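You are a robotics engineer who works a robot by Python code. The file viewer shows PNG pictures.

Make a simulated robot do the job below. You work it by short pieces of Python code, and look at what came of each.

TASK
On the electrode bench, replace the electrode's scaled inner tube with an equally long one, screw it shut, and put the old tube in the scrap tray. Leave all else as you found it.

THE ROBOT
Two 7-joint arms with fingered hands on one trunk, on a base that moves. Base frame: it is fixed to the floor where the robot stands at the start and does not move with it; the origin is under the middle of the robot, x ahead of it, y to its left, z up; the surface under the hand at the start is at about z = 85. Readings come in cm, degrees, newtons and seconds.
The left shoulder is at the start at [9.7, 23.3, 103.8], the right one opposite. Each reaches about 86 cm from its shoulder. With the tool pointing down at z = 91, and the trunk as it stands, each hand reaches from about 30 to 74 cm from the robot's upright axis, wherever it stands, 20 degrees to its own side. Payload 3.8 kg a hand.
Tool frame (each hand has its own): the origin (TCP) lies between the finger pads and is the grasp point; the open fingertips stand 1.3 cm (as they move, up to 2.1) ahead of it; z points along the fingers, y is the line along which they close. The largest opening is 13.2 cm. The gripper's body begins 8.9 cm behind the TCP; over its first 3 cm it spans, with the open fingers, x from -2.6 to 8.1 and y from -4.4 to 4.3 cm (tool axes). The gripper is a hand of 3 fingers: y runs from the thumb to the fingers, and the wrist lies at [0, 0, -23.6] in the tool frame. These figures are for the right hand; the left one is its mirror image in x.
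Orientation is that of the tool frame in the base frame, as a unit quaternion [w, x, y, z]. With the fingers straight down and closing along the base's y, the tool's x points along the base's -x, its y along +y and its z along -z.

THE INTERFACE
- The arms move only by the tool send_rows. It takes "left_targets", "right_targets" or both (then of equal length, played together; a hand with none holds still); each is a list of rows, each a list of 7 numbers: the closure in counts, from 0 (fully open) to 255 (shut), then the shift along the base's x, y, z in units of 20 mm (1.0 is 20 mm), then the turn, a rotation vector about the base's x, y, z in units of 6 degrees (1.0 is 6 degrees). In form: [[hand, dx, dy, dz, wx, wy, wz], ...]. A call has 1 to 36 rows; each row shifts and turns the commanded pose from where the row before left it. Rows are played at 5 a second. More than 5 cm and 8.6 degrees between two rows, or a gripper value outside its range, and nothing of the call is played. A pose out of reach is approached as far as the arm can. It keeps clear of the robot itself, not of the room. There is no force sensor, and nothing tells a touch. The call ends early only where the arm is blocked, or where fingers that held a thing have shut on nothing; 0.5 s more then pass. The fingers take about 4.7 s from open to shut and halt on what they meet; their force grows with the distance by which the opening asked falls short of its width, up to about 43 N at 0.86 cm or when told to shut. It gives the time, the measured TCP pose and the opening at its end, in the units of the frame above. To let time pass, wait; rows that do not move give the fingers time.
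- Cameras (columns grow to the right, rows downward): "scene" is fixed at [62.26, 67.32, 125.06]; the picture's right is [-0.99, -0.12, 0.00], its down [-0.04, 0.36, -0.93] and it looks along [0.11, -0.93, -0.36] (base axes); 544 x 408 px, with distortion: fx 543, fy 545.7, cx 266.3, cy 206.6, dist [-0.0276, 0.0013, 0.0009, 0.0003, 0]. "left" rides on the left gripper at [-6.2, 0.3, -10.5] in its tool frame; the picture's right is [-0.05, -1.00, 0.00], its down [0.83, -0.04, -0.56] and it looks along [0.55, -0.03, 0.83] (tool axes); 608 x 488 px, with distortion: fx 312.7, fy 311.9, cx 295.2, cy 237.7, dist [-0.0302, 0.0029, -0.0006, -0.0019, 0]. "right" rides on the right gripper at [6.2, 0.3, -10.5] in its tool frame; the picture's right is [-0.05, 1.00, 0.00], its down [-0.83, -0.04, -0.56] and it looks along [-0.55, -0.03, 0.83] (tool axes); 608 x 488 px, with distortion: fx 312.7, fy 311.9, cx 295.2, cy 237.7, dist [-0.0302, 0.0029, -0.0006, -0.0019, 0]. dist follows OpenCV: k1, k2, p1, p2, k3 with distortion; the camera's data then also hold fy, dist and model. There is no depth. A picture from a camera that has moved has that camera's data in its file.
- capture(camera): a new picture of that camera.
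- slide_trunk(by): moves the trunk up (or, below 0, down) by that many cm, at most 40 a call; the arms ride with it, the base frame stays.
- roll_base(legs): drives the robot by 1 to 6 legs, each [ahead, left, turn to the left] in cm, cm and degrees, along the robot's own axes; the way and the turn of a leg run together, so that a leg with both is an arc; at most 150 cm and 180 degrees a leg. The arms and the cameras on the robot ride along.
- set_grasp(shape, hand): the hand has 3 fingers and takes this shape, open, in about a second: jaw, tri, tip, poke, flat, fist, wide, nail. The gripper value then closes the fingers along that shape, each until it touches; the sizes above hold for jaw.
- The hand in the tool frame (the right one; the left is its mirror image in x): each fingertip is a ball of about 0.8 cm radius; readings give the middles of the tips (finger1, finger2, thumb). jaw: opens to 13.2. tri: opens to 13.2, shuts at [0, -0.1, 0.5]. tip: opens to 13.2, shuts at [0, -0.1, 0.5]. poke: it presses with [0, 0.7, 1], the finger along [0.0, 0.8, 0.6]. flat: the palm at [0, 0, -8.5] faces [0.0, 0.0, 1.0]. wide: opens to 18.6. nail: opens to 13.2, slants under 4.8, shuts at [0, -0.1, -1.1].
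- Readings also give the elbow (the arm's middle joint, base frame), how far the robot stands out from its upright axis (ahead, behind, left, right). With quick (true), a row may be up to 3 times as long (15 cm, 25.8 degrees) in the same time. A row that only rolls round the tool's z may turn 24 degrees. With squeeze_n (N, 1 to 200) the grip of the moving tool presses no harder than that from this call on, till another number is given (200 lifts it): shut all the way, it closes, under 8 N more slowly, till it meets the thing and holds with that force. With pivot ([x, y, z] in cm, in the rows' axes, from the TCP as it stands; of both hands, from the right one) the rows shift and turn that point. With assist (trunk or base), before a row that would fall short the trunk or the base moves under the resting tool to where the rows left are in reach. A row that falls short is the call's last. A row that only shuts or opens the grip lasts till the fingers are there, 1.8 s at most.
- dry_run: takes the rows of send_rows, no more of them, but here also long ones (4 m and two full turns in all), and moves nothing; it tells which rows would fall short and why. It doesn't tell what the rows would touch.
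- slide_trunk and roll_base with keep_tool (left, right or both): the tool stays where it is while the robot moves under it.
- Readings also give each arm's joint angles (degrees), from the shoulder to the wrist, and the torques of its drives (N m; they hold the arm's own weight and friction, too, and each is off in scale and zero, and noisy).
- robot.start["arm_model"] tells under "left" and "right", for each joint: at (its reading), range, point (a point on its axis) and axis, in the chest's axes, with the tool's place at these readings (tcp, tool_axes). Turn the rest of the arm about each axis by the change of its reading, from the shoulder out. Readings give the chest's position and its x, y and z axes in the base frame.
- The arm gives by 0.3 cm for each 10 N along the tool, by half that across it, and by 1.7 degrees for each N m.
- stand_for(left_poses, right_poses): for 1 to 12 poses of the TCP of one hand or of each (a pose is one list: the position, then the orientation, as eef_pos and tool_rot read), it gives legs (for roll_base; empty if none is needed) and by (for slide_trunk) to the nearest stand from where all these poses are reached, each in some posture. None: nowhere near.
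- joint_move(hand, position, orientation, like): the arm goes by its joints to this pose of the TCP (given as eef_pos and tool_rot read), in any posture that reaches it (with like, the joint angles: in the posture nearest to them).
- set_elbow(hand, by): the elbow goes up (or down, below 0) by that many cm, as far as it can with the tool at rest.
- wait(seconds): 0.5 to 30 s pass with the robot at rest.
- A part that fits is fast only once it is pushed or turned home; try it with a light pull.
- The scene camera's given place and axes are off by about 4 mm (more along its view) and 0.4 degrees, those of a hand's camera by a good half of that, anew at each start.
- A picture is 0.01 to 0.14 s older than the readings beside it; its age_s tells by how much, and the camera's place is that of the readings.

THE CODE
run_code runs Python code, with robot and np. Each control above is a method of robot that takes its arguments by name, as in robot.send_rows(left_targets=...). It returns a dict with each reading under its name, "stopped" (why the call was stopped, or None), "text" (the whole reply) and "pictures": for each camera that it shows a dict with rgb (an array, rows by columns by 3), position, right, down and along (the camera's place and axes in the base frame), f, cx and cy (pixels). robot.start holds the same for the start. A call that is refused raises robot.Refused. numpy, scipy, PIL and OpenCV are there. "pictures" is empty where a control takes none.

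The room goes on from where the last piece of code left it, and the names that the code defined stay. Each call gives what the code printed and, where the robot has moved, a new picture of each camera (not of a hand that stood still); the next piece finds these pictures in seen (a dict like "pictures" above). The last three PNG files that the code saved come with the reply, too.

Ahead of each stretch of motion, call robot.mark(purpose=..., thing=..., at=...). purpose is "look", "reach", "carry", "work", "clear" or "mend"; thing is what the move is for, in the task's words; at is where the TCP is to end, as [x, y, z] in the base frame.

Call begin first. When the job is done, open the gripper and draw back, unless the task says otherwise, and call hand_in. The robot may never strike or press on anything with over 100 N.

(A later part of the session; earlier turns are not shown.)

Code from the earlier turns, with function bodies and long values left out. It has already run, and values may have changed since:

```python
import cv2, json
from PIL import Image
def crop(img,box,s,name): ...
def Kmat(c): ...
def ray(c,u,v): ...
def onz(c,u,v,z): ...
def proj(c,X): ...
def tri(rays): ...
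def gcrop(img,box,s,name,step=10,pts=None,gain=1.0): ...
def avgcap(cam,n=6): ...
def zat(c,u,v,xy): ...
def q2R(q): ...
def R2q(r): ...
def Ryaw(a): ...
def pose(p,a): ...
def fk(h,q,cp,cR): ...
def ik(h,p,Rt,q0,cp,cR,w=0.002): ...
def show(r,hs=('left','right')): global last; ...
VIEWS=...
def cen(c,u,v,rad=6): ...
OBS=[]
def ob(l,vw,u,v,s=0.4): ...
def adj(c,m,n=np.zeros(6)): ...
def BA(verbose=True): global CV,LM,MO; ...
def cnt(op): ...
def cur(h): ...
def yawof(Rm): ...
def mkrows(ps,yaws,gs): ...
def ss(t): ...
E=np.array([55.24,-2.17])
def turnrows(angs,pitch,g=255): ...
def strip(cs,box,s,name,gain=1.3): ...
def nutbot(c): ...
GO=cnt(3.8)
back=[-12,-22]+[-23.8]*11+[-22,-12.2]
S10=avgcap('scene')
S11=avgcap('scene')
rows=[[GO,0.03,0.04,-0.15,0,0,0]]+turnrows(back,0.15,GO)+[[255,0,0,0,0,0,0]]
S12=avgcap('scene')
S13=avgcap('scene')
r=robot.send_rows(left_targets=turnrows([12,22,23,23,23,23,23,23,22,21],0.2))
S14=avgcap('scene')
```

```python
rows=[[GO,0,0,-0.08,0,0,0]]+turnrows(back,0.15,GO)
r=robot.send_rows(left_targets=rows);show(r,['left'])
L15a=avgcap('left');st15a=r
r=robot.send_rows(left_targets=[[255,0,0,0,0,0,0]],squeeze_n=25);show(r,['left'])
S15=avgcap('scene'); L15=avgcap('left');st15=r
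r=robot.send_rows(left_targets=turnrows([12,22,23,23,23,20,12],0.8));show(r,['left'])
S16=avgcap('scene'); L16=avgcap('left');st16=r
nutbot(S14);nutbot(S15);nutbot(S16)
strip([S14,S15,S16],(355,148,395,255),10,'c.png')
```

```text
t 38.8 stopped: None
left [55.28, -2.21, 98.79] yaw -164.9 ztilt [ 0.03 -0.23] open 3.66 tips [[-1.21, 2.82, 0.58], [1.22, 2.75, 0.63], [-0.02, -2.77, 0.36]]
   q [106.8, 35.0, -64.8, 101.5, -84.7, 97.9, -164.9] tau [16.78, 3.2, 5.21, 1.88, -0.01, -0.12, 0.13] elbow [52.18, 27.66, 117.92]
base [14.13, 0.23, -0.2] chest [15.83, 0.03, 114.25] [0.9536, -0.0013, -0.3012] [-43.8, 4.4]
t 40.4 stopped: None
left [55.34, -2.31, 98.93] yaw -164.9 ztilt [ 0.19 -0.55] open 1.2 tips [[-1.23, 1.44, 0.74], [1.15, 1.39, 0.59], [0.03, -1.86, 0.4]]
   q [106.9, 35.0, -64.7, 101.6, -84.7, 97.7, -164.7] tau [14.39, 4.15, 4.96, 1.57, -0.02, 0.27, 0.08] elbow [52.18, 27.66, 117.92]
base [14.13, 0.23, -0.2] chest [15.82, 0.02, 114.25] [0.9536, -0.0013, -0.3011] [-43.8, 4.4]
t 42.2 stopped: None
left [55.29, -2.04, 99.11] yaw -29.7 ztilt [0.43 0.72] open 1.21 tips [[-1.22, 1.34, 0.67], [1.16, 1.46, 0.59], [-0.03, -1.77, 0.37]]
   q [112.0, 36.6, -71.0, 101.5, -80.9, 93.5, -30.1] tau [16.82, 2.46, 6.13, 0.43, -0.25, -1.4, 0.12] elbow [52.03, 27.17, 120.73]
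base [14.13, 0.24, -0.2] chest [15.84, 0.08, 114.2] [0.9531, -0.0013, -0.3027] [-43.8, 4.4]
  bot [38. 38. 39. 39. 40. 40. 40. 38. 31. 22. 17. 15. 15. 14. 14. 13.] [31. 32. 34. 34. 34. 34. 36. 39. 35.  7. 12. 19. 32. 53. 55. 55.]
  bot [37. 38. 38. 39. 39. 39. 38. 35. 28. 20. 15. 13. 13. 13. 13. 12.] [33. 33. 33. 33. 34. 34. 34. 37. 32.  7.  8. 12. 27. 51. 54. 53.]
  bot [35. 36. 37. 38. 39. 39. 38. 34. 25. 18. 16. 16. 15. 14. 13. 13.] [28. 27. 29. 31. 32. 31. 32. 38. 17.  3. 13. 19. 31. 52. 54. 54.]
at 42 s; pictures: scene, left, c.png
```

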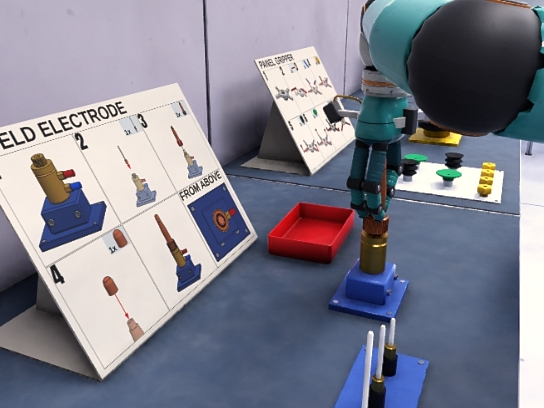

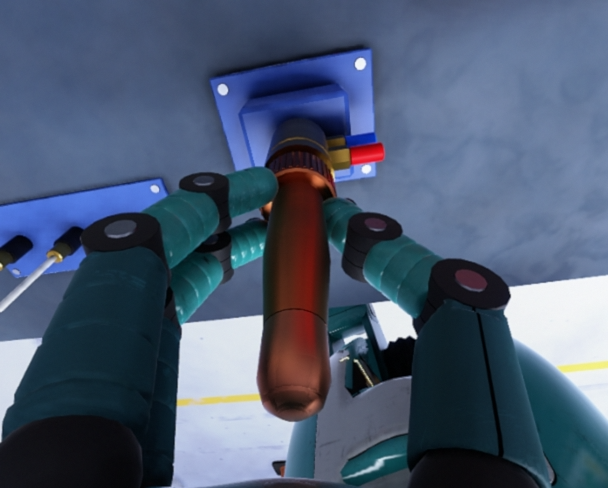

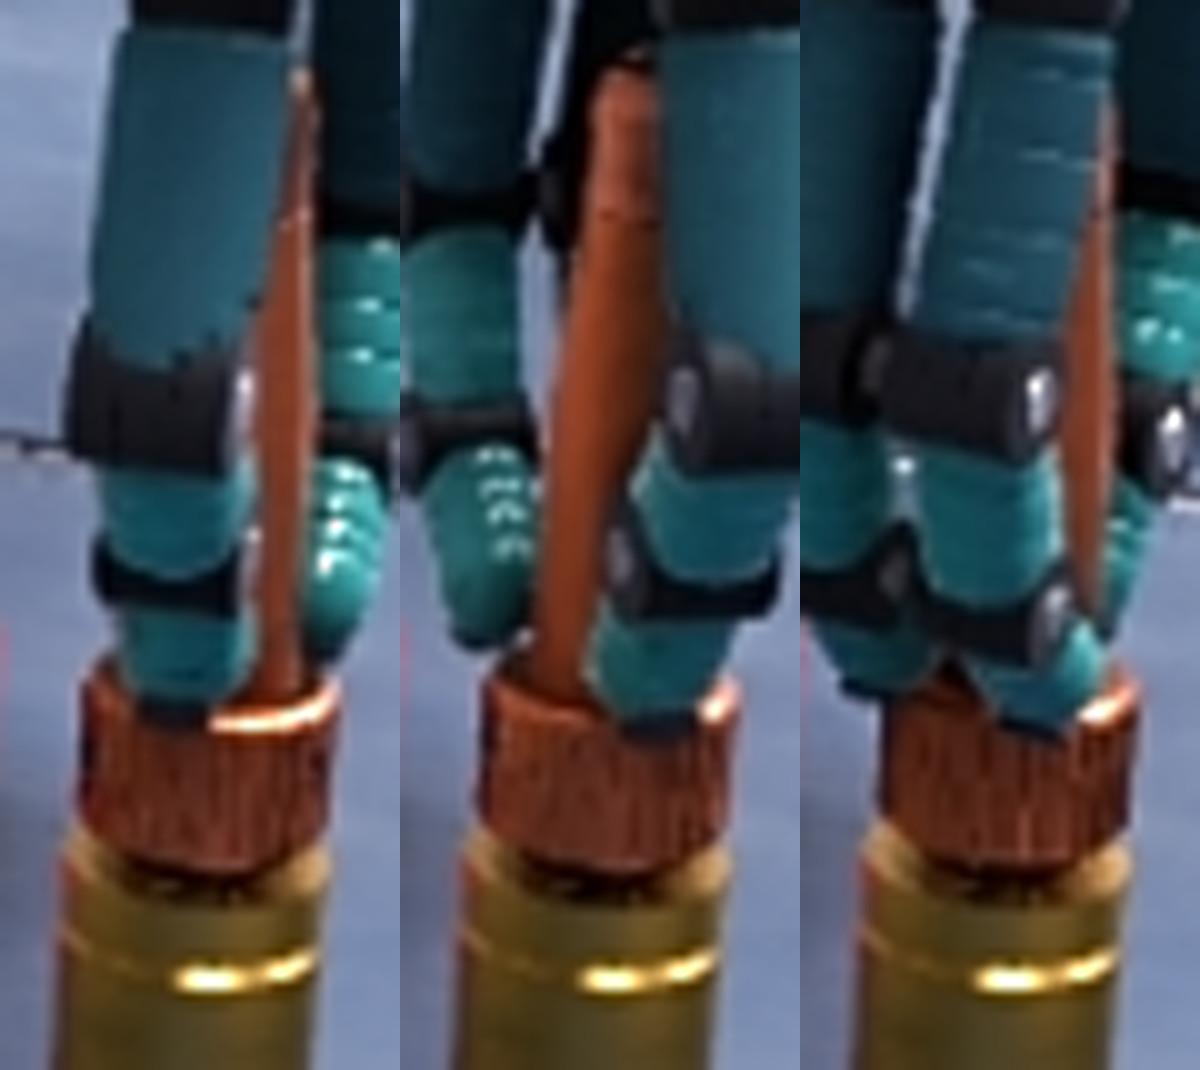

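```python
r=robot.send_rows(left_targets=turnrows([12,22,23,23,23,23,23,23,23],0.4));show(r,['left'])
S17=avgcap('scene'); L17=avgcap('left');st17=r
nutbot(S16);nutbot(S17)
strip([S14,S16,S17],(355,148,395,255),10,'c.png')
```

```text
t 44.4 stopped: None
left [55.3, -2.24, 99.2] yaw 165.2 ztilt [-0.16 -0.33] open 1.17 tips [[-1.19, 1.54, 0.65], [1.16, 1.46, 0.59], [-0.03, -1.77, 0.37]]
   q [123.0, 39.3, -84.8, 101.6, -71.8, 81.0, 161.7] tau [17.87, 4.41, 5.87, -0.58, -0.46, 0.2, 0.1] elbow [50.9, 27.23, 126.42]
base [14.14, 0.24, -0.2] chest [16.05, 0.04, 114.15] [0.9527, -0.0013, -0.3038] [-43.8, 4.4]
  bot [35. 36. 37. 38. 39. 39. 38. 34. 25. 18. 16. 16. 15. 14. 13. 13.] [28. 27. 29. 31. 32. 31. 32. 38. 17.  3. 13. 19. 31. 52. 54. 54.]
  bot [46. 46. 45. 45. 45. 44. 40. 32. 22. 17. 17. 18. 17. 15. 14. 14.] [38. 37. 37. 37. 36. 37. 39. 31.  9.  4. 18. 26. 35. 53. 55. 54.]
at 44 s; pictures: scene, left, c.png
```

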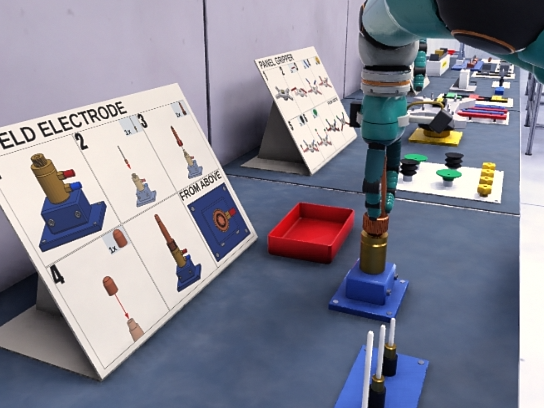

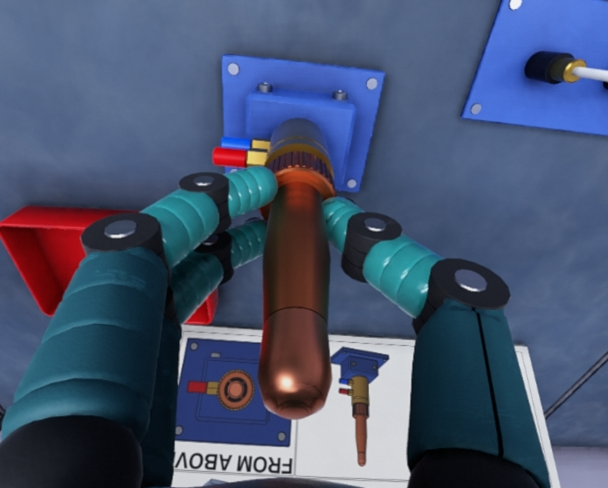

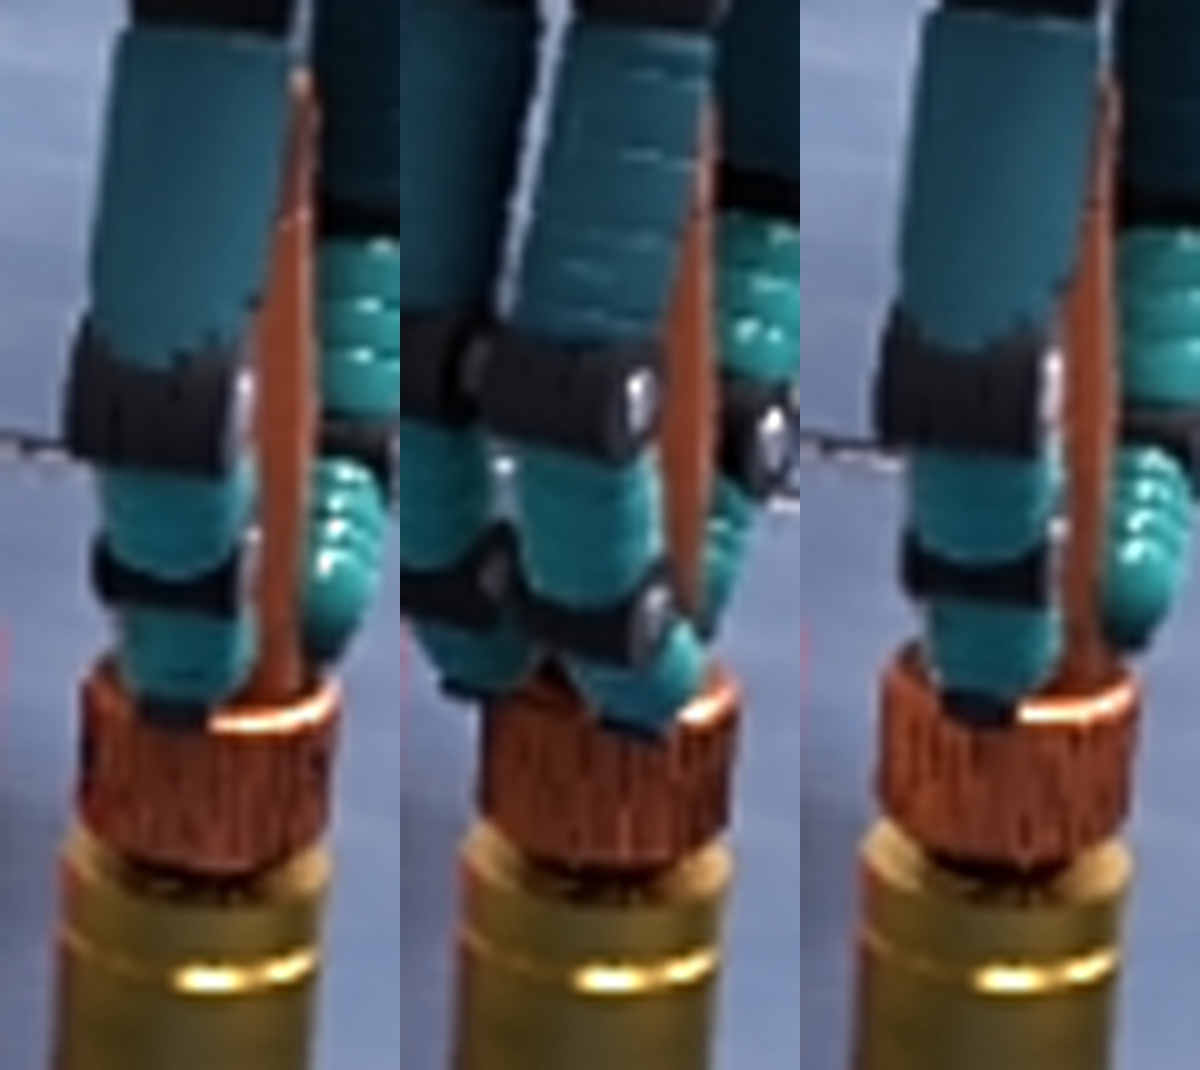

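```python
rows=[[GO,0,0,-0.10,0,0,0]]+turnrows(back,0.15,GO)+[[255,0,0,0,0,0,0]]
r=robot.send_rows(left_targets=rows);show(r,['left'])
S18=avgcap('scene'); L18=avgcap('left');st18=r
r=robot.send_rows(left_targets=turnrows([12,22,23,23,23,23,23,16],0.8));show(r,['left'])
S19=avgcap('scene'); L19=avgcap('left');st19=r
nutbot(S17);nutbot(S18);nutbot(S19)
strip([S17,S18,S19],(355,148,395,255),10,'c.png')
```

```text
t 49.5 stopped: None
left [55.09, -2.22, 98.94] yaw -164.8 ztilt [ 0.03 -0.23] open 1.7 tips [[-1.27, 1.57, 0.45], [1.19, 1.61, 0.55], [0.03, -1.78, 0.34]]
   q [107.7, 35.2, -65.3, 101.7, -84.1, 97.6, -164.6] tau [15.2, 5.0, 5.28, 1.79, -0.12, 0.35, 0.19] elbow [52.34, 27.45, 118.3]
base [14.13, 0.23, -0.2] chest [16.05, 0.01, 114.12] [0.9525, -0.0013, -0.3045] [-43.8, 4.4]
t 51.5 stopped: None
left [55.24, -2.19, 99.14] yaw 0.5 ztilt [-0.    0.23] open 1.54 tips [[-1.18, 1.57, 0.57], [1.18, 1.69, 0.57], [0.08, -1.65, 0.28]]
   q [113.0, 37.1, -71.8, 101.4, -79.7, 92.2, -0.3] tau [18.19, 3.02, 6.89, -0.06, -0.16, -0.8, 0.18] elbow [51.9, 27.52, 120.96]
base [14.13, 0.24, -0.2] chest [16.06, 0.08, 114.13] [0.9526, -0.0013, -0.3044] [-43.8, 4.4]
  bot [46. 46. 45. 45. 45. 44. 40. 32. 22. 17. 17. 18. 17. 15. 14. 14.] [38. 37. 37. 37. 36. 37. 39. 31.  9.  4. 18. 26. 35. 53. 55. 54.]
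  bot [46. 46. 46. 45. 45. 43. 39. 31. 21. 15. 15. 16. 15. 14. 13. 13.] [38. 38. 38. 37. 35. 36. 38. 30. 11.  6. 15. 18. 30. 50. 53. 53.]
  bot [33. 33. 33. 33. 34. 33. 30. 25. 20. 19. 20. 21. 19. 15. 13. 13.] [26. 25. 24. 25. 25. 27. 29. 21. 10. 12. 22. 27. 34. 50. 53. 52.]
at 52 s; pictures: scene, left, c.png
```

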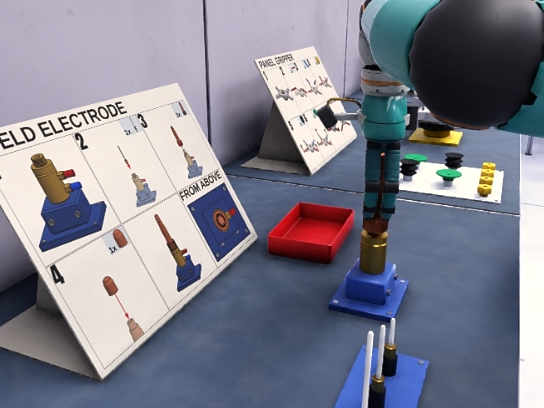

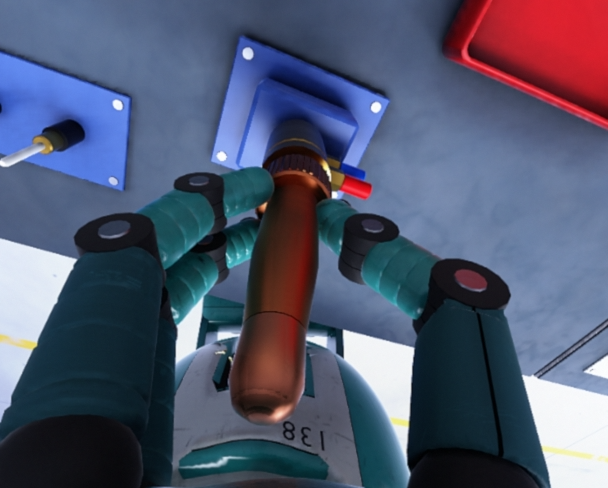

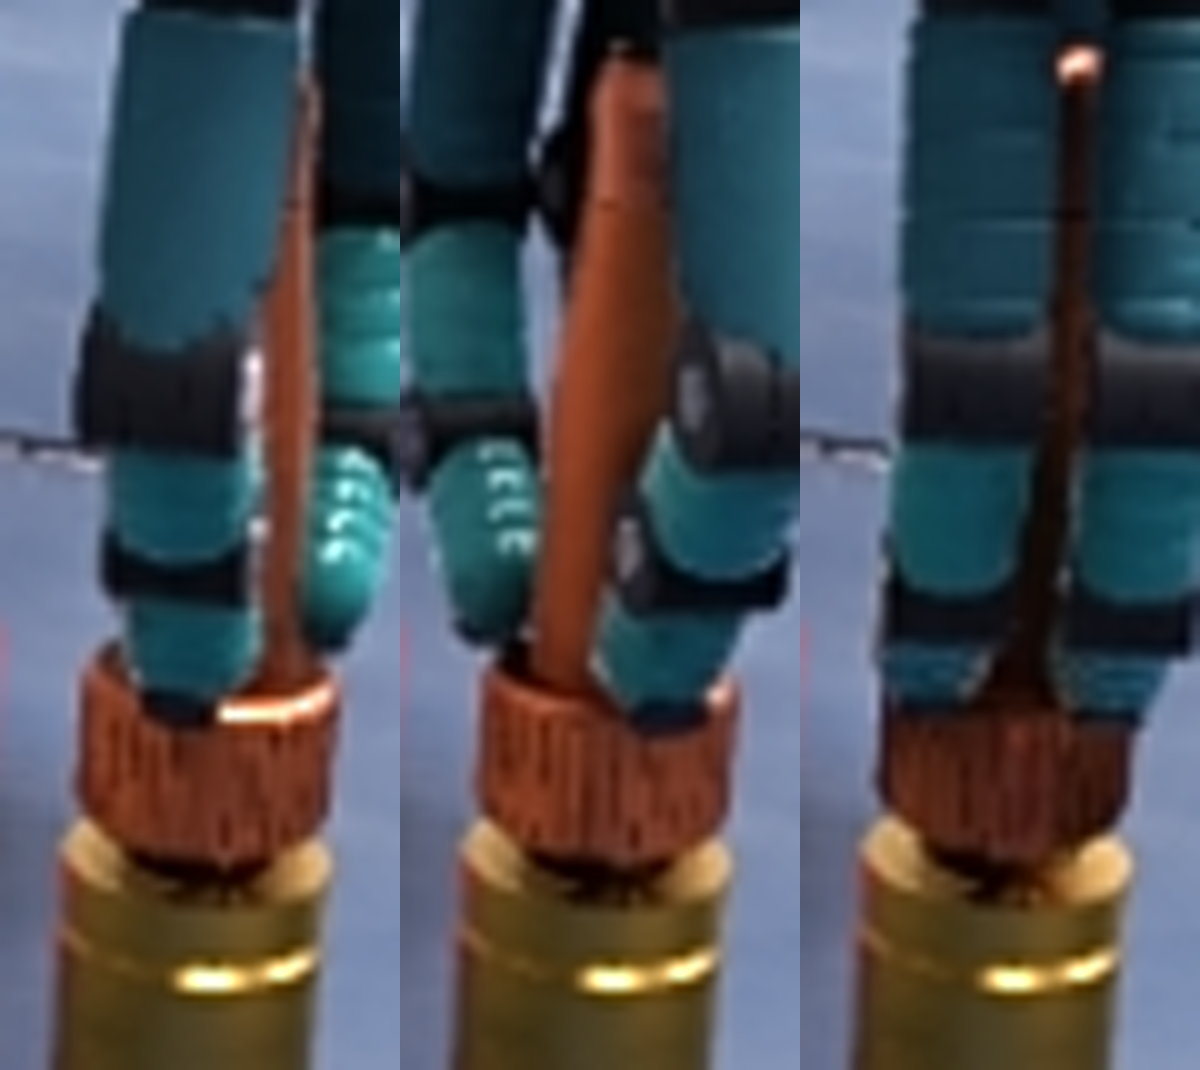

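```python
R19=avgcap('right')
def circ(p,a,r,n=48):
    a=np.array(a,float)/np.linalg.norm(a);u=np.cross(a,[1,0,0]);u/=np.linalg.norm(u);v=np.cross(a,u)
    th=np.linspace(0,2*np.pi,n,endpoint=False);return np.array(p)+r*(np.outer(np.cos(th),u)+np.outer(np.sin(th),v))
PROF=[(-2.2,1.62),(0,1.62),(0,1.05),(3.5,1.05),(6.8,0.8),(8.1,0.8),(8.5,0.69),(8.8,0.39)]
def shankpts(p,a): 
    a=np.array(a,float)/np.linalg.norm(a)
    return np.vstack([circ(np.array(p)+h*a,a,r) for h,r in PROF])
def cam(c,n): return adj(c,MO[n])
def ov(c,n,pts,box,s,gain=1.3):
    gcrop(c['rgb'],box,s,'/tmp/x.png',pts=None if pts is None else proj(cam(c,n),pts),gain=gain);return np.array(Image.open('/tmp/x.png'))
Image.fromarray(np.hstack([ov(L18,'left',shankpts([*E,97.53],[0,0,1]),(215,130,355,440),4),ov(L19,'left',shankpts([*E,97.6],[0,0,1]),(215,130,355,440),4)])).save('a.png')
Image.fromarray(ov(R19,'right',shankpts([*E,97.6],[0,0,1]),(490,120,608,240),8,1.8)).save('b.png')
```

```text
at 52 s; pictures: a.png, x.png, b.png
```

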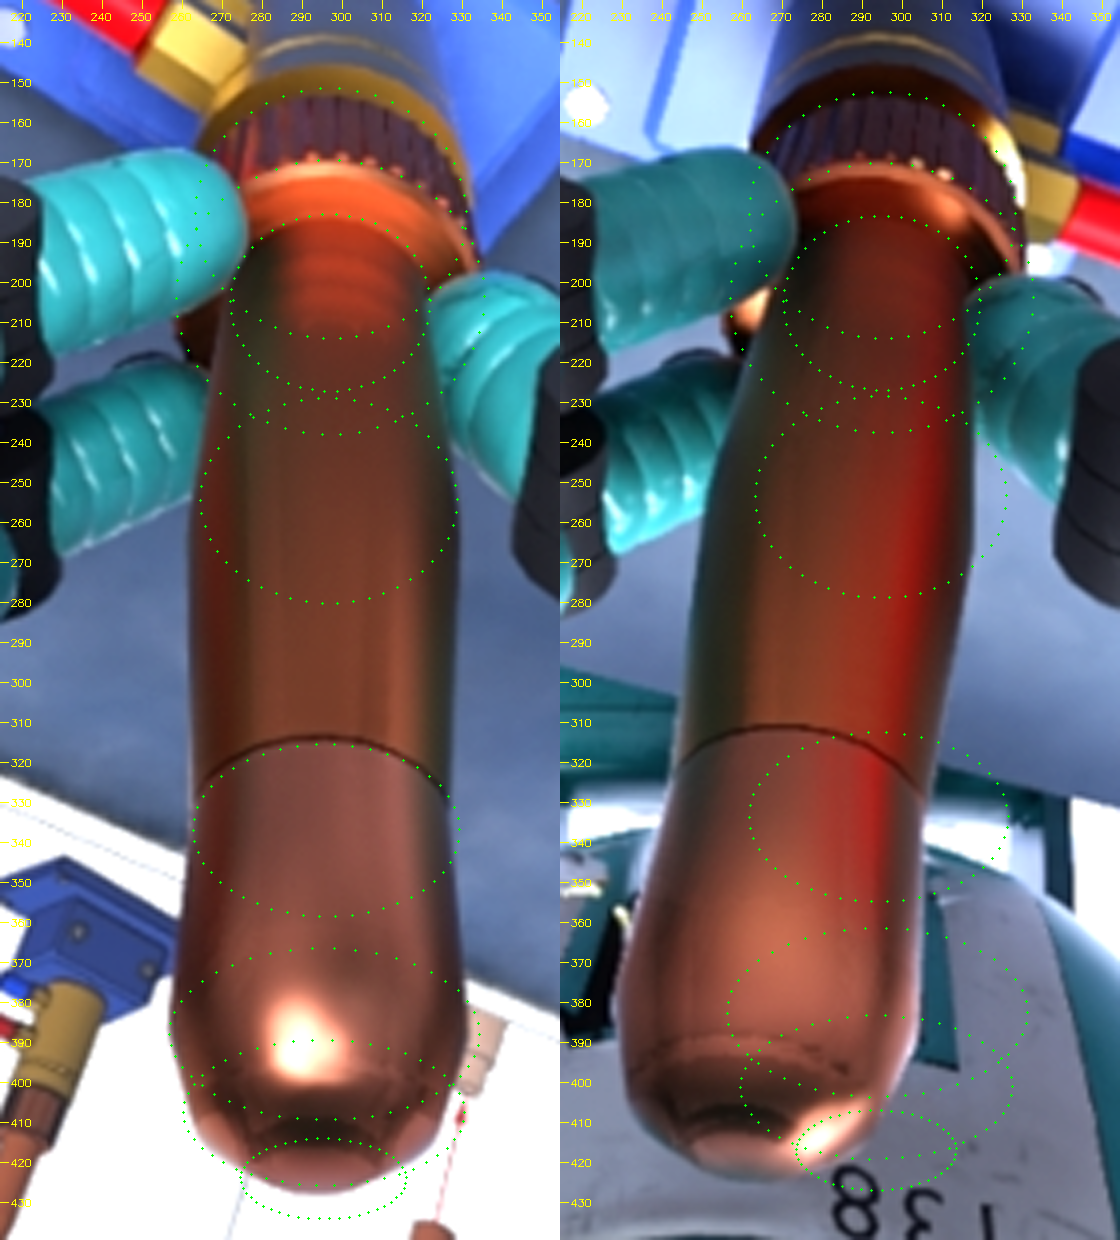

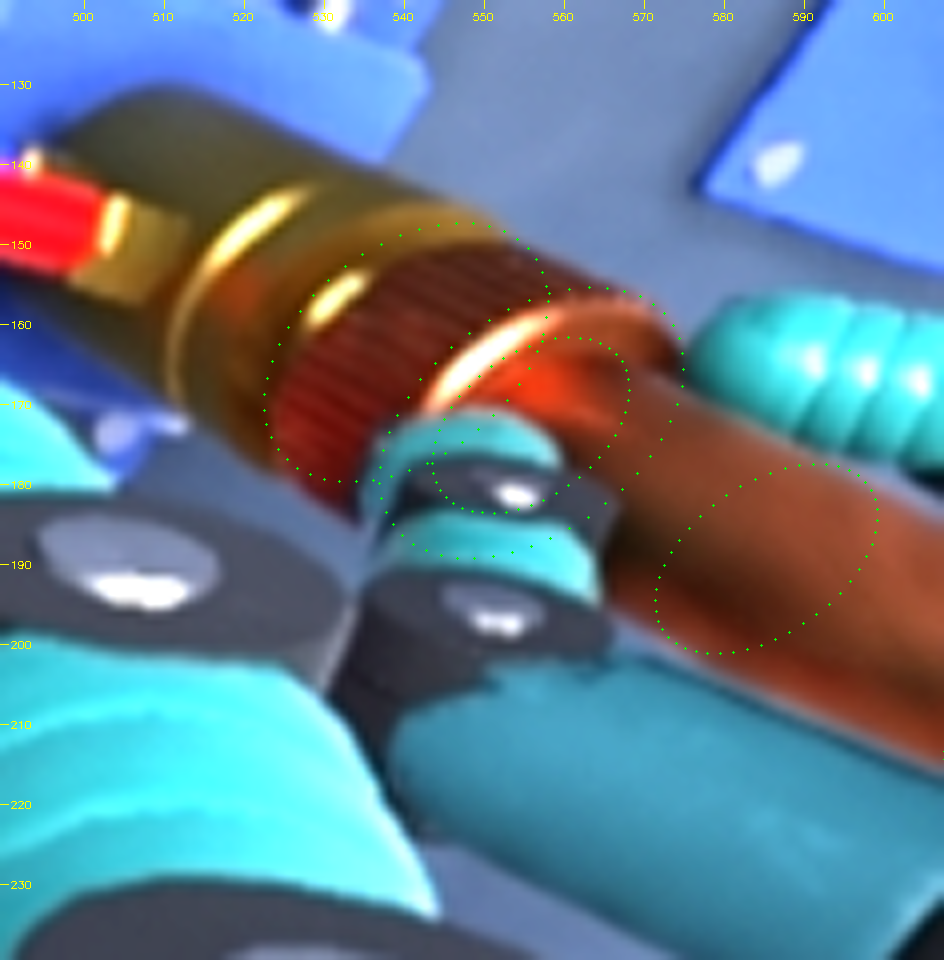

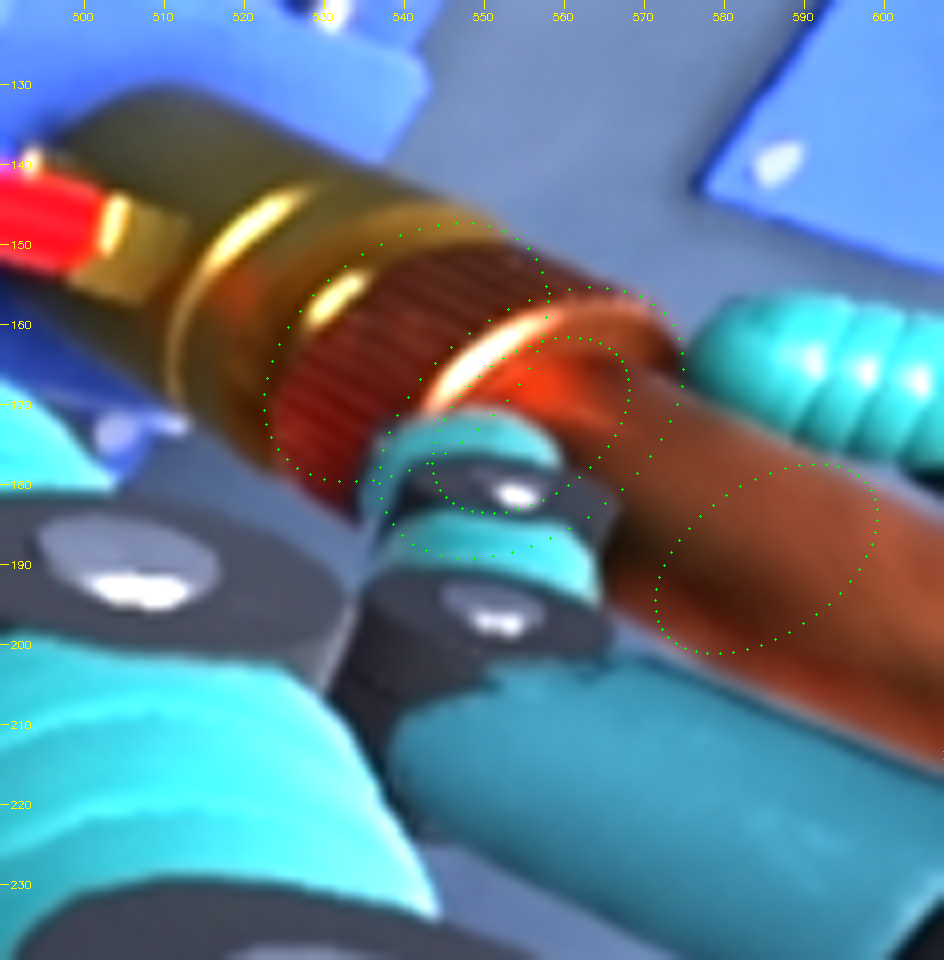

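```python
import os
def ov(c,n,pts,box,s,gain=1.3,step=10):
    x0,y0,x1,y1=box
    sub=np.clip(c['rgb'][y0:y1,x0:x1].astype(float)*gain,0,255).astype(np.uint8)
    im=cv2.resize(sub,None,fx=s,fy=s,interpolation=cv2.INTER_CUBIC).copy()
    for x in range((x0//step+1)*step,x1,step):
        X=int((x-x0+0.5)*s); cv2.line(im,(X,0),(X,8),(255,255,0),1); cv2.putText(im,str(x),(X-12,20),cv2.FONT_HERSHEY_SIMPLEX,0.35,(255,255,0),1)
    for y in range((y0//step+1)*step,y1,step):
        Y=int((y-y0+0.5)*s); cv2.line(im,(0,Y),(8,Y),(255,255,0),1); cv2.putText(im,str(y),(10,Y+4),cv2.FONT_HERSHEY_SIMPLEX,0.35,(255,255,0),1)
    if pts is not None:
        for (u,v) in proj(cam(c,n) if n else c,pts):
            cv2.circle(im,(int(round((u-x0+0.5)*s)),int(round((v-y0+0.5)*s))),1,(0,255,0),-1)
    return im
def save(ims,name):
    H=max(i.shape[0] for i in ims)
    Image.fromarray(np.hstack([np.pad(i,((0,H-i.shape[0]),(0,4),(0,0))) for i in ims])).save(name)
robot.mark(purpose='carry',thing="electrode's shank (lift it off)",at=[55.24,-2.4,109])
r=robot.send_rows(left_targets=[[255,0,0,0,2.0/6,0,0],[255,0,0,0.08,1.3/6,0,0],[255,0,0,0.12,0,0,0]],pivot=[0,0,-3.1]);show(r,['left'])
S20=avgcap('scene'); L20=avgcap('left');R20=avgcap('right');st20=r
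save([ov(L20,'left',shankpts([*E,98.3],[0,0,1]),(215,130,355,440),3.5),ov(S20,'scene',None,(350,140,400,260),9)],'a.png')
```

```text
t 52.5 stopped: None
left [55.35, -2.51, 99.63] yaw 0.3 ztilt [-0.12  3.09] open 1.53 tips [[-1.18, 1.57, 0.57], [1.18, 1.69, 0.57], [0.08, -1.65, 0.28]]
   q [114.8, 34.8, -72.7, 98.8, -78.9, 94.8, -0.4] tau [17.41, 4.07, 6.46, 0.29, -0.19, -0.16, 0.02] elbow [52.03, 26.07, 121.38]
base [14.13, 0.23, -0.2] chest [16.06, 0.02, 114.13] [0.9526, -0.0013, -0.3043] [-43.8, 4.4]
at 53 s; pictures: scene, left, a.png
```

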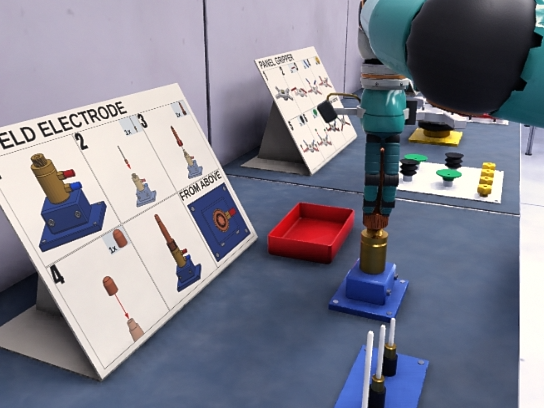

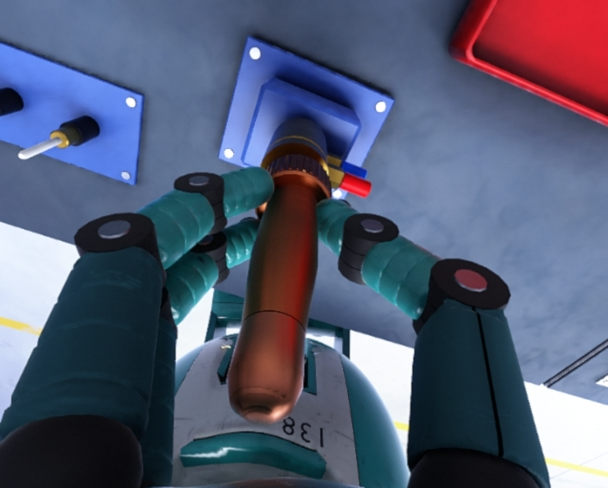

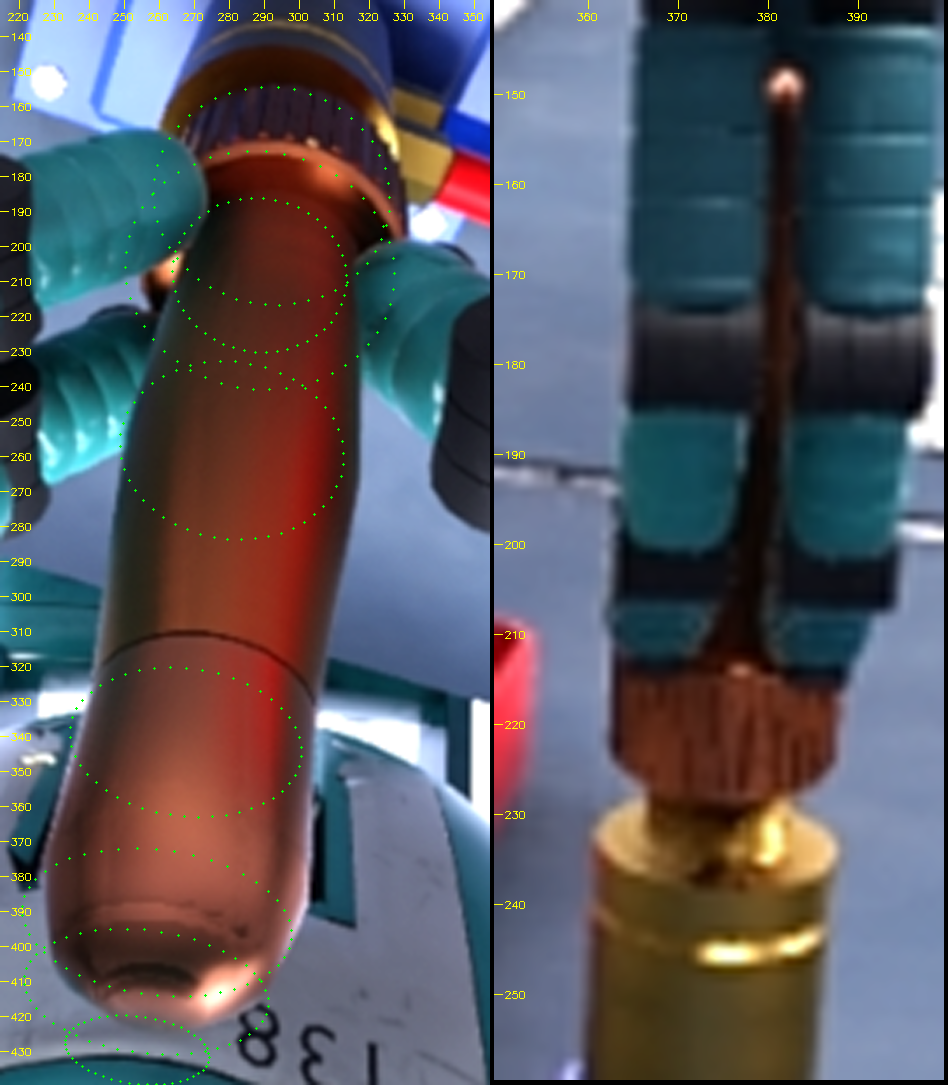

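```python
dz=[0.5,0.9,1.3,1.5,1.5,1.5,1.4,0.9,0.4]
rows=[[255,0,0,d/2,0,0,0] for d in dz]
d=robot.dry_run(left_targets=rows);print(d['text'])
r=robot.send_rows(left_targets=rows);show(r)
S21=avgcap('scene'); L21=avgcap('left');R21=avgcap('right');st21=r
save([ov(L21,'left',None,(215,130,355,440),3.5),ov(S21,'scene',None,(345,70,415,260),6)],'a.png')
save([ov(R21,'right',None,(490,120,608,270),8,1.3)],'b.png')
```

```text
every row is in reach
left fingertips at the last pose, as now bent (base frame): [[56.5, -0.7, 109.1], [54.1, -0.6, 109.1], [55.3, -3.9, 109.2]]
t 54.8 stopped: None
left [55.34, -2.3, 109.75] yaw 0.3 ztilt [-0.12  3.09] open 1.54 tips [[-1.18, 1.57, 0.57], [1.18, 1.69, 0.57], [0.08, -1.65, 0.28]]
   q [126.1, 36.8, -71.5, 91.5, -68.0, 100.1, -4.8] tau [16.84, 4.49, 5.95, -0.42, -0.12, -0.02, 0.14] elbow [50.22, 25.46, 128.59]
right [49.94, -25.53, 112.96] yaw 0.1 ztilt [0.11 0.  ] open 13.19 tips [[1.19, 7.5, 0.55], [-1.23, 7.41, 0.52], [0.03, -7.51, 0.4]]
   q [98.1, 81.8, -37.5, 119.0, 119.0, -114.9, -20.4] tau [10.66, 3.42, 4.78, -2.29, 0.18, -0.08, 0.0] elbow [38.41, -49.48, 122.73]
base [14.13, 0.24, -0.2] chest [15.79, 0.02, 114.41] [0.9538, -0.0013, -0.3006] [-43.8, 4.4]
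at 55 s; pictures: scene, left, a.png, b.png
```

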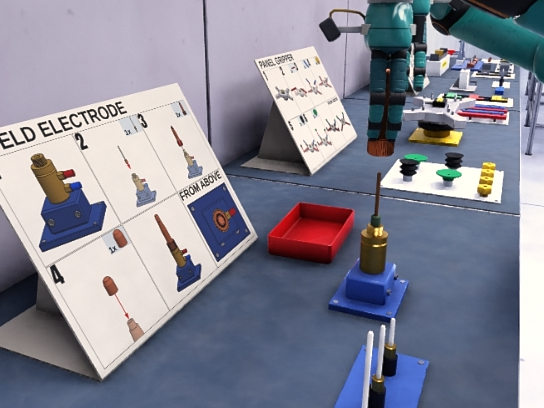

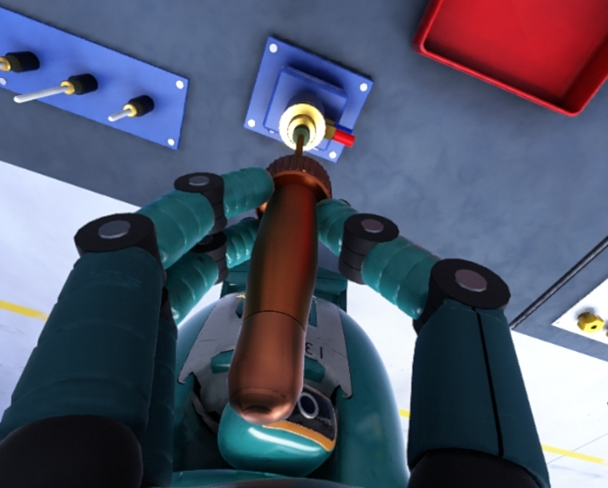

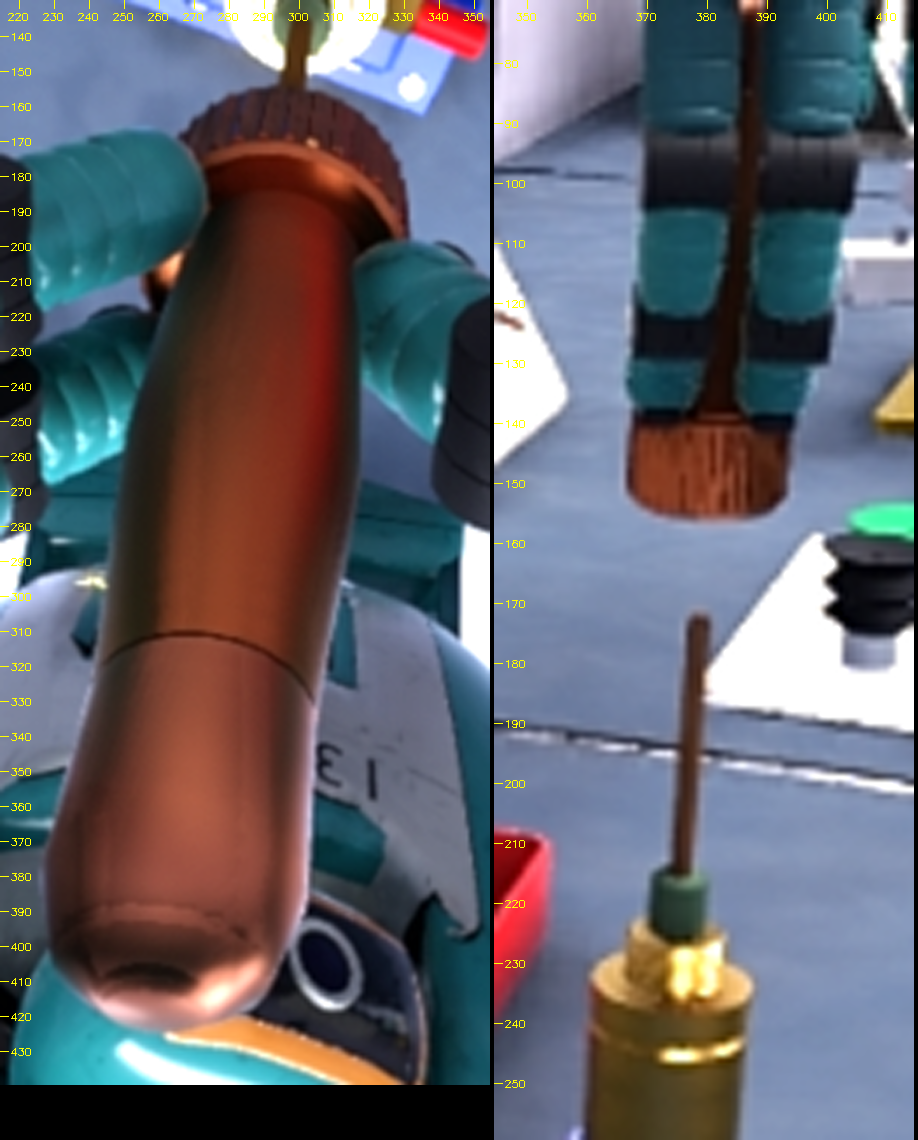

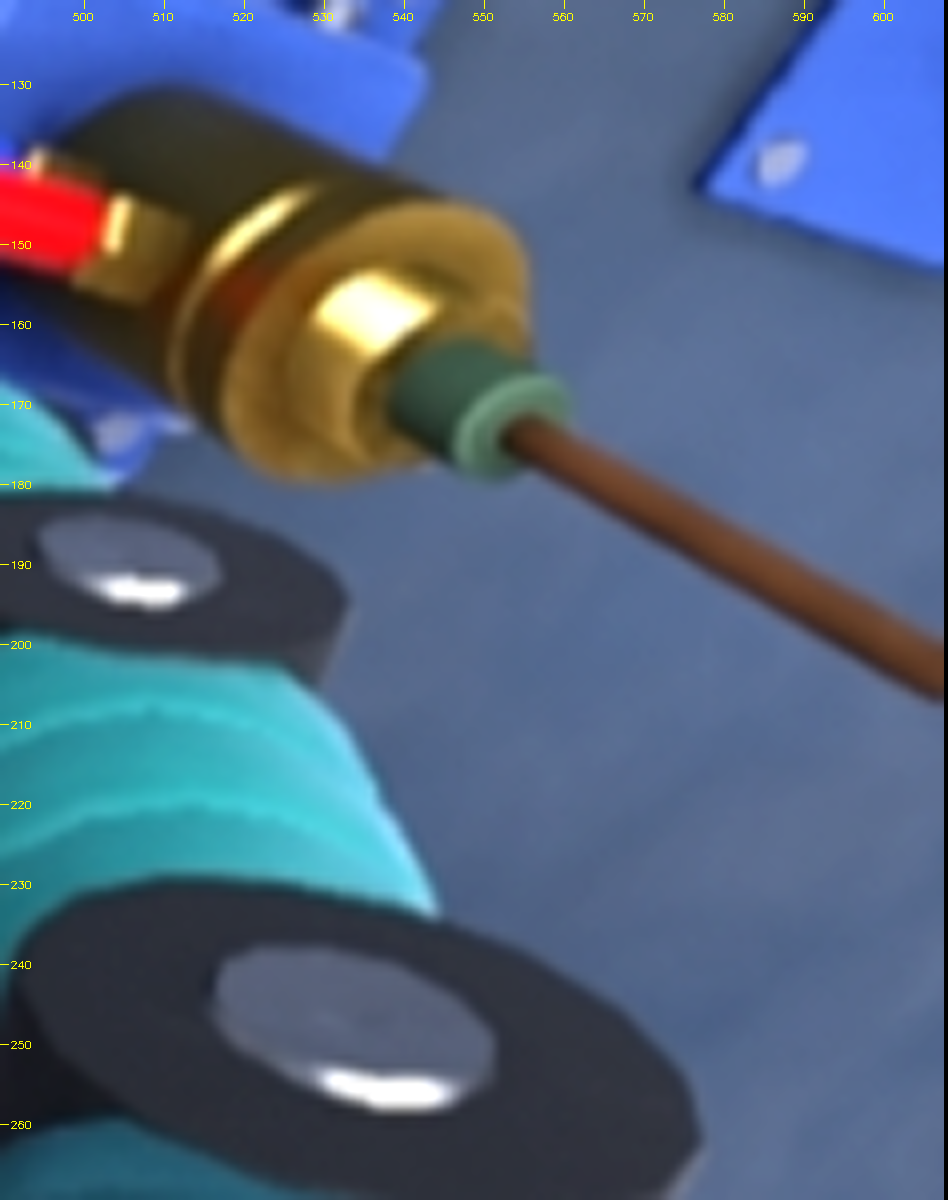

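```python
def addview(name,cn,c,marks=('eA','eB','eC','eD','rA','rD'),verbose=True):
    global OBS
    VIEWS[name]=(cn,c); OBS=[o for o in OBS if o[1]!=name or o[0] not in marks]; cc=cam(c,cn); got={}
    for l in marks:
        X=LM[l]; dep=np.dot(X-cc['position'],cc['along'])
        if dep<5: continue
        u,v=proj(cc,X)[0]; rr=0.36*cc['f']/dep; rad=int(np.ceil(rr*1.25+2))
        if not(rad<u<608-rad and rad<v<488-rad): continue
        try: a=cen(c,u,v,rad)
        except Exception: continue
        if not np.all(np.isfinite(a)) or np.hypot(a[0]-u,a[1]-v)>4: continue
        th=np.linspace(0,6.28,20);ring=proj(cc,circ(X,[0,0,1],0.52,20))+np.array(a)-[u,v]
        px=c['f32'][np.clip(ring[:,1].round().astype(int),0,487),np.clip(ring[:,0].round().astype(int),0,607)]
        blue=(px[:,2]>px[:,1]*1.25)&(px[:,2]>px[:,0]*1.35)
        if blue.mean()<0.95: continue
        ob(l,name,*a); got[l]=(round(a[0]-u,1),round(a[1]-v,1))
    if verbose: print(name,got)
for n in ['L4','L5','L6','L7','L9','L13','L14','L16','L17','L19','L20','L21']: addview(n,'left',globals()[n])
addview('R21','right',R21)
ob('c1','L5',251.7,322,.7);ob('c2','L5',222,353.3,.7);ob('c3','L5',197.3,379.5,.7);ob('t1','L5',246.2,353.7,.7);ob('t2','L5',207.4,413.7,.7)
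ob('c3','L2',14.3,98,.7);ob('t3','S',370.2,332.5,.7);ob('t3','L3',577.3,396.8,.7)
ob('oc','S',375.6,215.5,.7);ob('oc','R21',553.5,172.7,.7)
import time;t0=time.time();BA();print(time.time()-t0)
E=((LM['eA']+LM['eB']+LM['eC']+LM['eD'])/4)[:2];print(E)
for n,(u,v) in dict(tip=(378.7,172.2),collar=(375.6,215.5),spig=(375,224.7),hold=(374.3,232.7),nutb=(380,152.3)).items(): print(n,zat(CV['S'],u,v,E))
save([ov(L21,'left',None,(260,90,360,165),8,0.9)],'a.png')
save([ov(L21,'left',None,(0,35,170,135),7,1.1)],'b.png')
```

```text
L4 {'eA': (np.float64(0.8), np.float64(1.4)), 'eB': (np.float64(0.3), np.float64(1.1)), 'eD': (np.float64(1.1), np.float64(0.5)), 'rA': (np.float64(0.1), np.float64(1.2)), 'rD': (np.float64(0.2), np.float64(0.7))}
L5 {'eA': (np.float64(-1.5), np.float64(1.6)), 'eC': (np.float64(-2.1), np.float64(1.8)), 'eD': (np.float64(-1.9), np.float64(1.9))}
L6 {'eA': (np.float64(-0.8), np.float64(0.2)), 'eC': (np.float64(-0.4), np.float64(0.1)), 'eD': (np.float64(-0.6), np.float64(0.9)), 'rA': (np.float64(-0.0), np.float64(-0.6))}
L7 {'eA': (np.float64(0.3), np.float64(1.5)), 'eB': (np.float64(0.3), np.float64(1.5)), 'eC': (np.float64(0.4), np.float64(1.4)), 'rD': (np.float64(0.3), np.float64(1.2))}
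L9 {'eB': (np.float64(1.3), np.float64(3.4)), 'eD': (np.float64(1.9), np.float64(2.2)), 'rA': (np.float64(1.0), np.float64(3.7)), 'rD': (np.float64(0.6), np.float64(3.1))}
L13 {'eA': (np.float64(1.0), np.float64(0.9)), 'eC': (np.float64(0.5), np.float64(1.0)), 'eD': (np.float64(0.7), np.float64(1.1))}
L14 {'eA': (np.float64(0.1), np.float64(1.4)), 'eB': (np.float64(0.3), np.float64(1.7)), 'eC': (np.float64(0.2), np.float64(1.7)), 'rD': (np.float64(0.3), np.float64(1.6))}
L16 {'eC': (np.float64(0.0), np.float64(0.5)), 'eD': (np.float64(-0.7), np.float64(0.1)), 'rD': (np.float64(0.9), np.float64(0.1))}
L17 {'eA': (np.float64(1.0), np.float64(0.1)), 'eB': (np.float64(0.9), np.float64(0.1)), 'eC': (np.float64(1.0), np.float64(0.2)), 'rD': (np.float64(0.9), np.float64(-0.0))}
L19 {'eB': (np.float64(0.1), np.float64(-0.3)), 'eC': (np.float64(-0.1), np.float64(-0.2)), 'eD': (np.float64(-0.2), np.float64(0.0)), 'rA': (np.float64(0.2), np.float64(-0.5)), 'rD': (np.float64(0.3), np.float64(-0.4))}
L20 {'eB': (np.float64(-0.0), np.float64(-0.3)), 'eC': (np.float64(-0.3), np.float64(-0.2)), 'eD': (np.float64(-0.5), np.float64(-0.5)), 'rA': (np.float64(0.4), np.float64(-0.2)), 'rD': (np.float64(0.2), np.float64(-0.1))}
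L21 {'eA': (np.float64(-0.2), np.float64(-0.7)), 'eB': (np.float64(-0.0), np.float64(-1.0)), 'eC': (np.float64(0.0), np.float64(-0.9)), 'eD': (np.float64(-0.2), np.float64(-0.7)), 'rA': (np.float64(0.1), np.float64(-0.9)), 'rD': (np.float64(0.0), np.float64(-0.8))}
R21 {'eA': (np.float64(0.5), np.float64(0.3)), 'eB': (np.float64(0.7), np.float64(0.2)), 'eD': (np.float64(0.2), np.float64(0.1)), 'rD': (np.float64(0.6), np.float64(0.1))}
cost 28.242549205639786 {'scene': array([ 0.13, -0.05,  0.02,  0.06,  0.03,  0.03]), 'left': array([ 0.15, -0.05,  0.11,  0.02, -0.15, -0.12]), 'right': array([ 0.16, -0.03, -0.27,  0.01,  0.18,  0.06])}
c1 [54.24 14.95 88.79] [0.05 0.07 0.16] {'S': [-0.1, 0.1], 'L2': [0.1, 0.1], 'L3': [-0.1, -0.0], 'L5': [0.0, 0.2]}
c2 [56.03 20.7  88.8 ] [0.06 0.09 0.17] {'S': [-0.2, 0.1], 'L2': [0.2, 0.1], 'L5': [-0.0, 0.3]}
c3 [57.82 26.44 88.76] [0.08 0.2  0.24] {'L5': [-0.1, -0.1], 'L2': [-0.0, 0.1]}
cap [ 55.28  -2.17 105.14] [0.07 0.05 0.18] {'S': [0.0, -0.0], 'L2': [-0.0, -0.0]}
eA [50.35 -5.53 85.98] [0.02 0.02 0.16] {'S': [0.1, -0.1], 'L0': [0.2, -0.1], 'L2': [0.0, -0.2], 'R2': [0.1, -0.2], 'L1': [0.0, 0.1], 'L3': [0.1, 0.1], 'L4': [-0.1, -0.1], 'L5': [-0.1, -0.0], 'L6': [0.3, 0.0], 'L7': [0.1, -0.1], 'L13': [-0.2, -0.0], 'L14': [0.2, 0.1], 'L17': [-0.0, 0.0], 'L21': [0.2, 0.1], 'R21': [-0.0, -0.1]}
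eB [53.12  3.47 85.99] [0.02 0.02 0.16] {'S': [-0.1, 0.1], 'L2': [0.0, -0.1], 'R2': [0.0, 0.1], 'L3': [0.0, 0.1], 'L4': [0.0, 0.0], 'L7': [0.1, 0.0], 'L9': [-0.2, -0.2], 'L14': [-0.0, -0.0], 'L17': [0.1, 0.0], 'L19': [-0.0, 0.1], 'L20': [-0.0, 0.0], 'L21': [-0.0, 0.2], 'R21': [-0.1, 0.0]}
eC [60.2   1.28 85.98] [0.02 0.02 0.16] {'S': [0.1, -0.0], 'L2': [0.1, -0.0], 'R2': [0.2, 0.3], 'L5': [0.4, -0.2], 'L6': [-0.1, 0.2], 'L7': [0.0, -0.1], 'L13': [0.0, -0.1], 'L14': [0.1, -0.2], 'L16': [-0.1, -0.1], 'L17': [-0.1, 0.1], 'L19': [0.0, -0.0], 'L20': [0.0, -0.0], 'L21': [-0.1, -0.0]}
eD [57.44 -7.72 85.99] [0.02 0.02 0.16] {'L2': [-0.1, -0.2], 'R2': [0.0, -0.2], 'R0': [0.0, -0.1], 'L3': [0.3, -0.1], 'L4': [-0.0, 0.1], 'L5': [0.1, 0.1], 'L6': [-0.1, -0.3], 'L9': [-0.1, 0.2], 'L13': [-0.1, 0.0], 'L16': [0.3, 0.2], 'L19': [-0.0, -0.2], 'L20': [0.1, 0.1], 'L21': [0.1, -0.1], 'R21': [0.1, -0.0]}
nut [55.29 -2.12 97.03] [0.05 0.05 0.16] {'S': [-0.2, 0.2], 'L2': [-0.2, 0.5], 'R2': [-0.3, 0.3]}
oc [55.27 -2.24 97.47] [0.07 0.09 0.17] {'S': [0.1, 0.0], 'R21': [-0.0, 0.0]}
rA [50.26 12.84 85.37] [0.03 0.05 0.16] {'S': [-0.1, 0.0], 'L0': [-0.0, -0.0], 'L2': [0.2, -0.0], 'L1': [-0.0, 0.0], 'L3': [-0.2, 0.0], 'L4': [0.1, -0.0], 'L6': [-0.2, 0.3], 'L9': [-0.1, -0.3], 'L19': [0.0, 0.1], 'L20': [-0.1, -0.1], 'L21': [-0.0, 0.1]}
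rD [56.38 10.95 85.37] [0.03 0.04 0.16] {'L2': [0.2, -0.1], 'R2': [-0.1, 0.0], 'R0': [0.2, 0.0], 'L4': [0.1, 0.1], 'L7': [-0.1, 0.0], 'L9': [0.2, -0.3], 'L14': [-0.2, -0.1], 'L16': [-0.4, -0.0], 'L17': [0.0, 0.1], 'L19': [0.0, 0.1], 'L20': [-0.0, -0.0], 'L21': [0.0, 0.0], 'R21': [-0.0, 0.0]}
t1 [54.24 14.96 92.27] [0.05 0.07 0.16] {'S': [0.2, -0.1], 'L2': [-0.4, 0.3], 'L3': [-0.3, -0.0], 'L5': [0.0, -0.2]}
t2 [56.01 20.64 94.99] [0.06 0.09 0.15] {'S': [0.1, -0.3], 'L2': [-0.4, 0.3], 'L5': [-0.1, -0.6]}
t3 [57.77 26.45 97.97] [0.07 0.13 0.15] {'S': [0.2, 0.1], 'L3': [-0.1, 0.1]}
0.9171569347381592
[55.28 -2.13]
tip [ 55.32  -2.13 103.63]
collar [55.29 -2.13 97.52]
spig [55.27 -2.13 96.18]
hold [55.28 -2.13 94.99]
nutb [ 55.34  -2.13 106.32]
at 55 s; pictures: a.png, b.png
```

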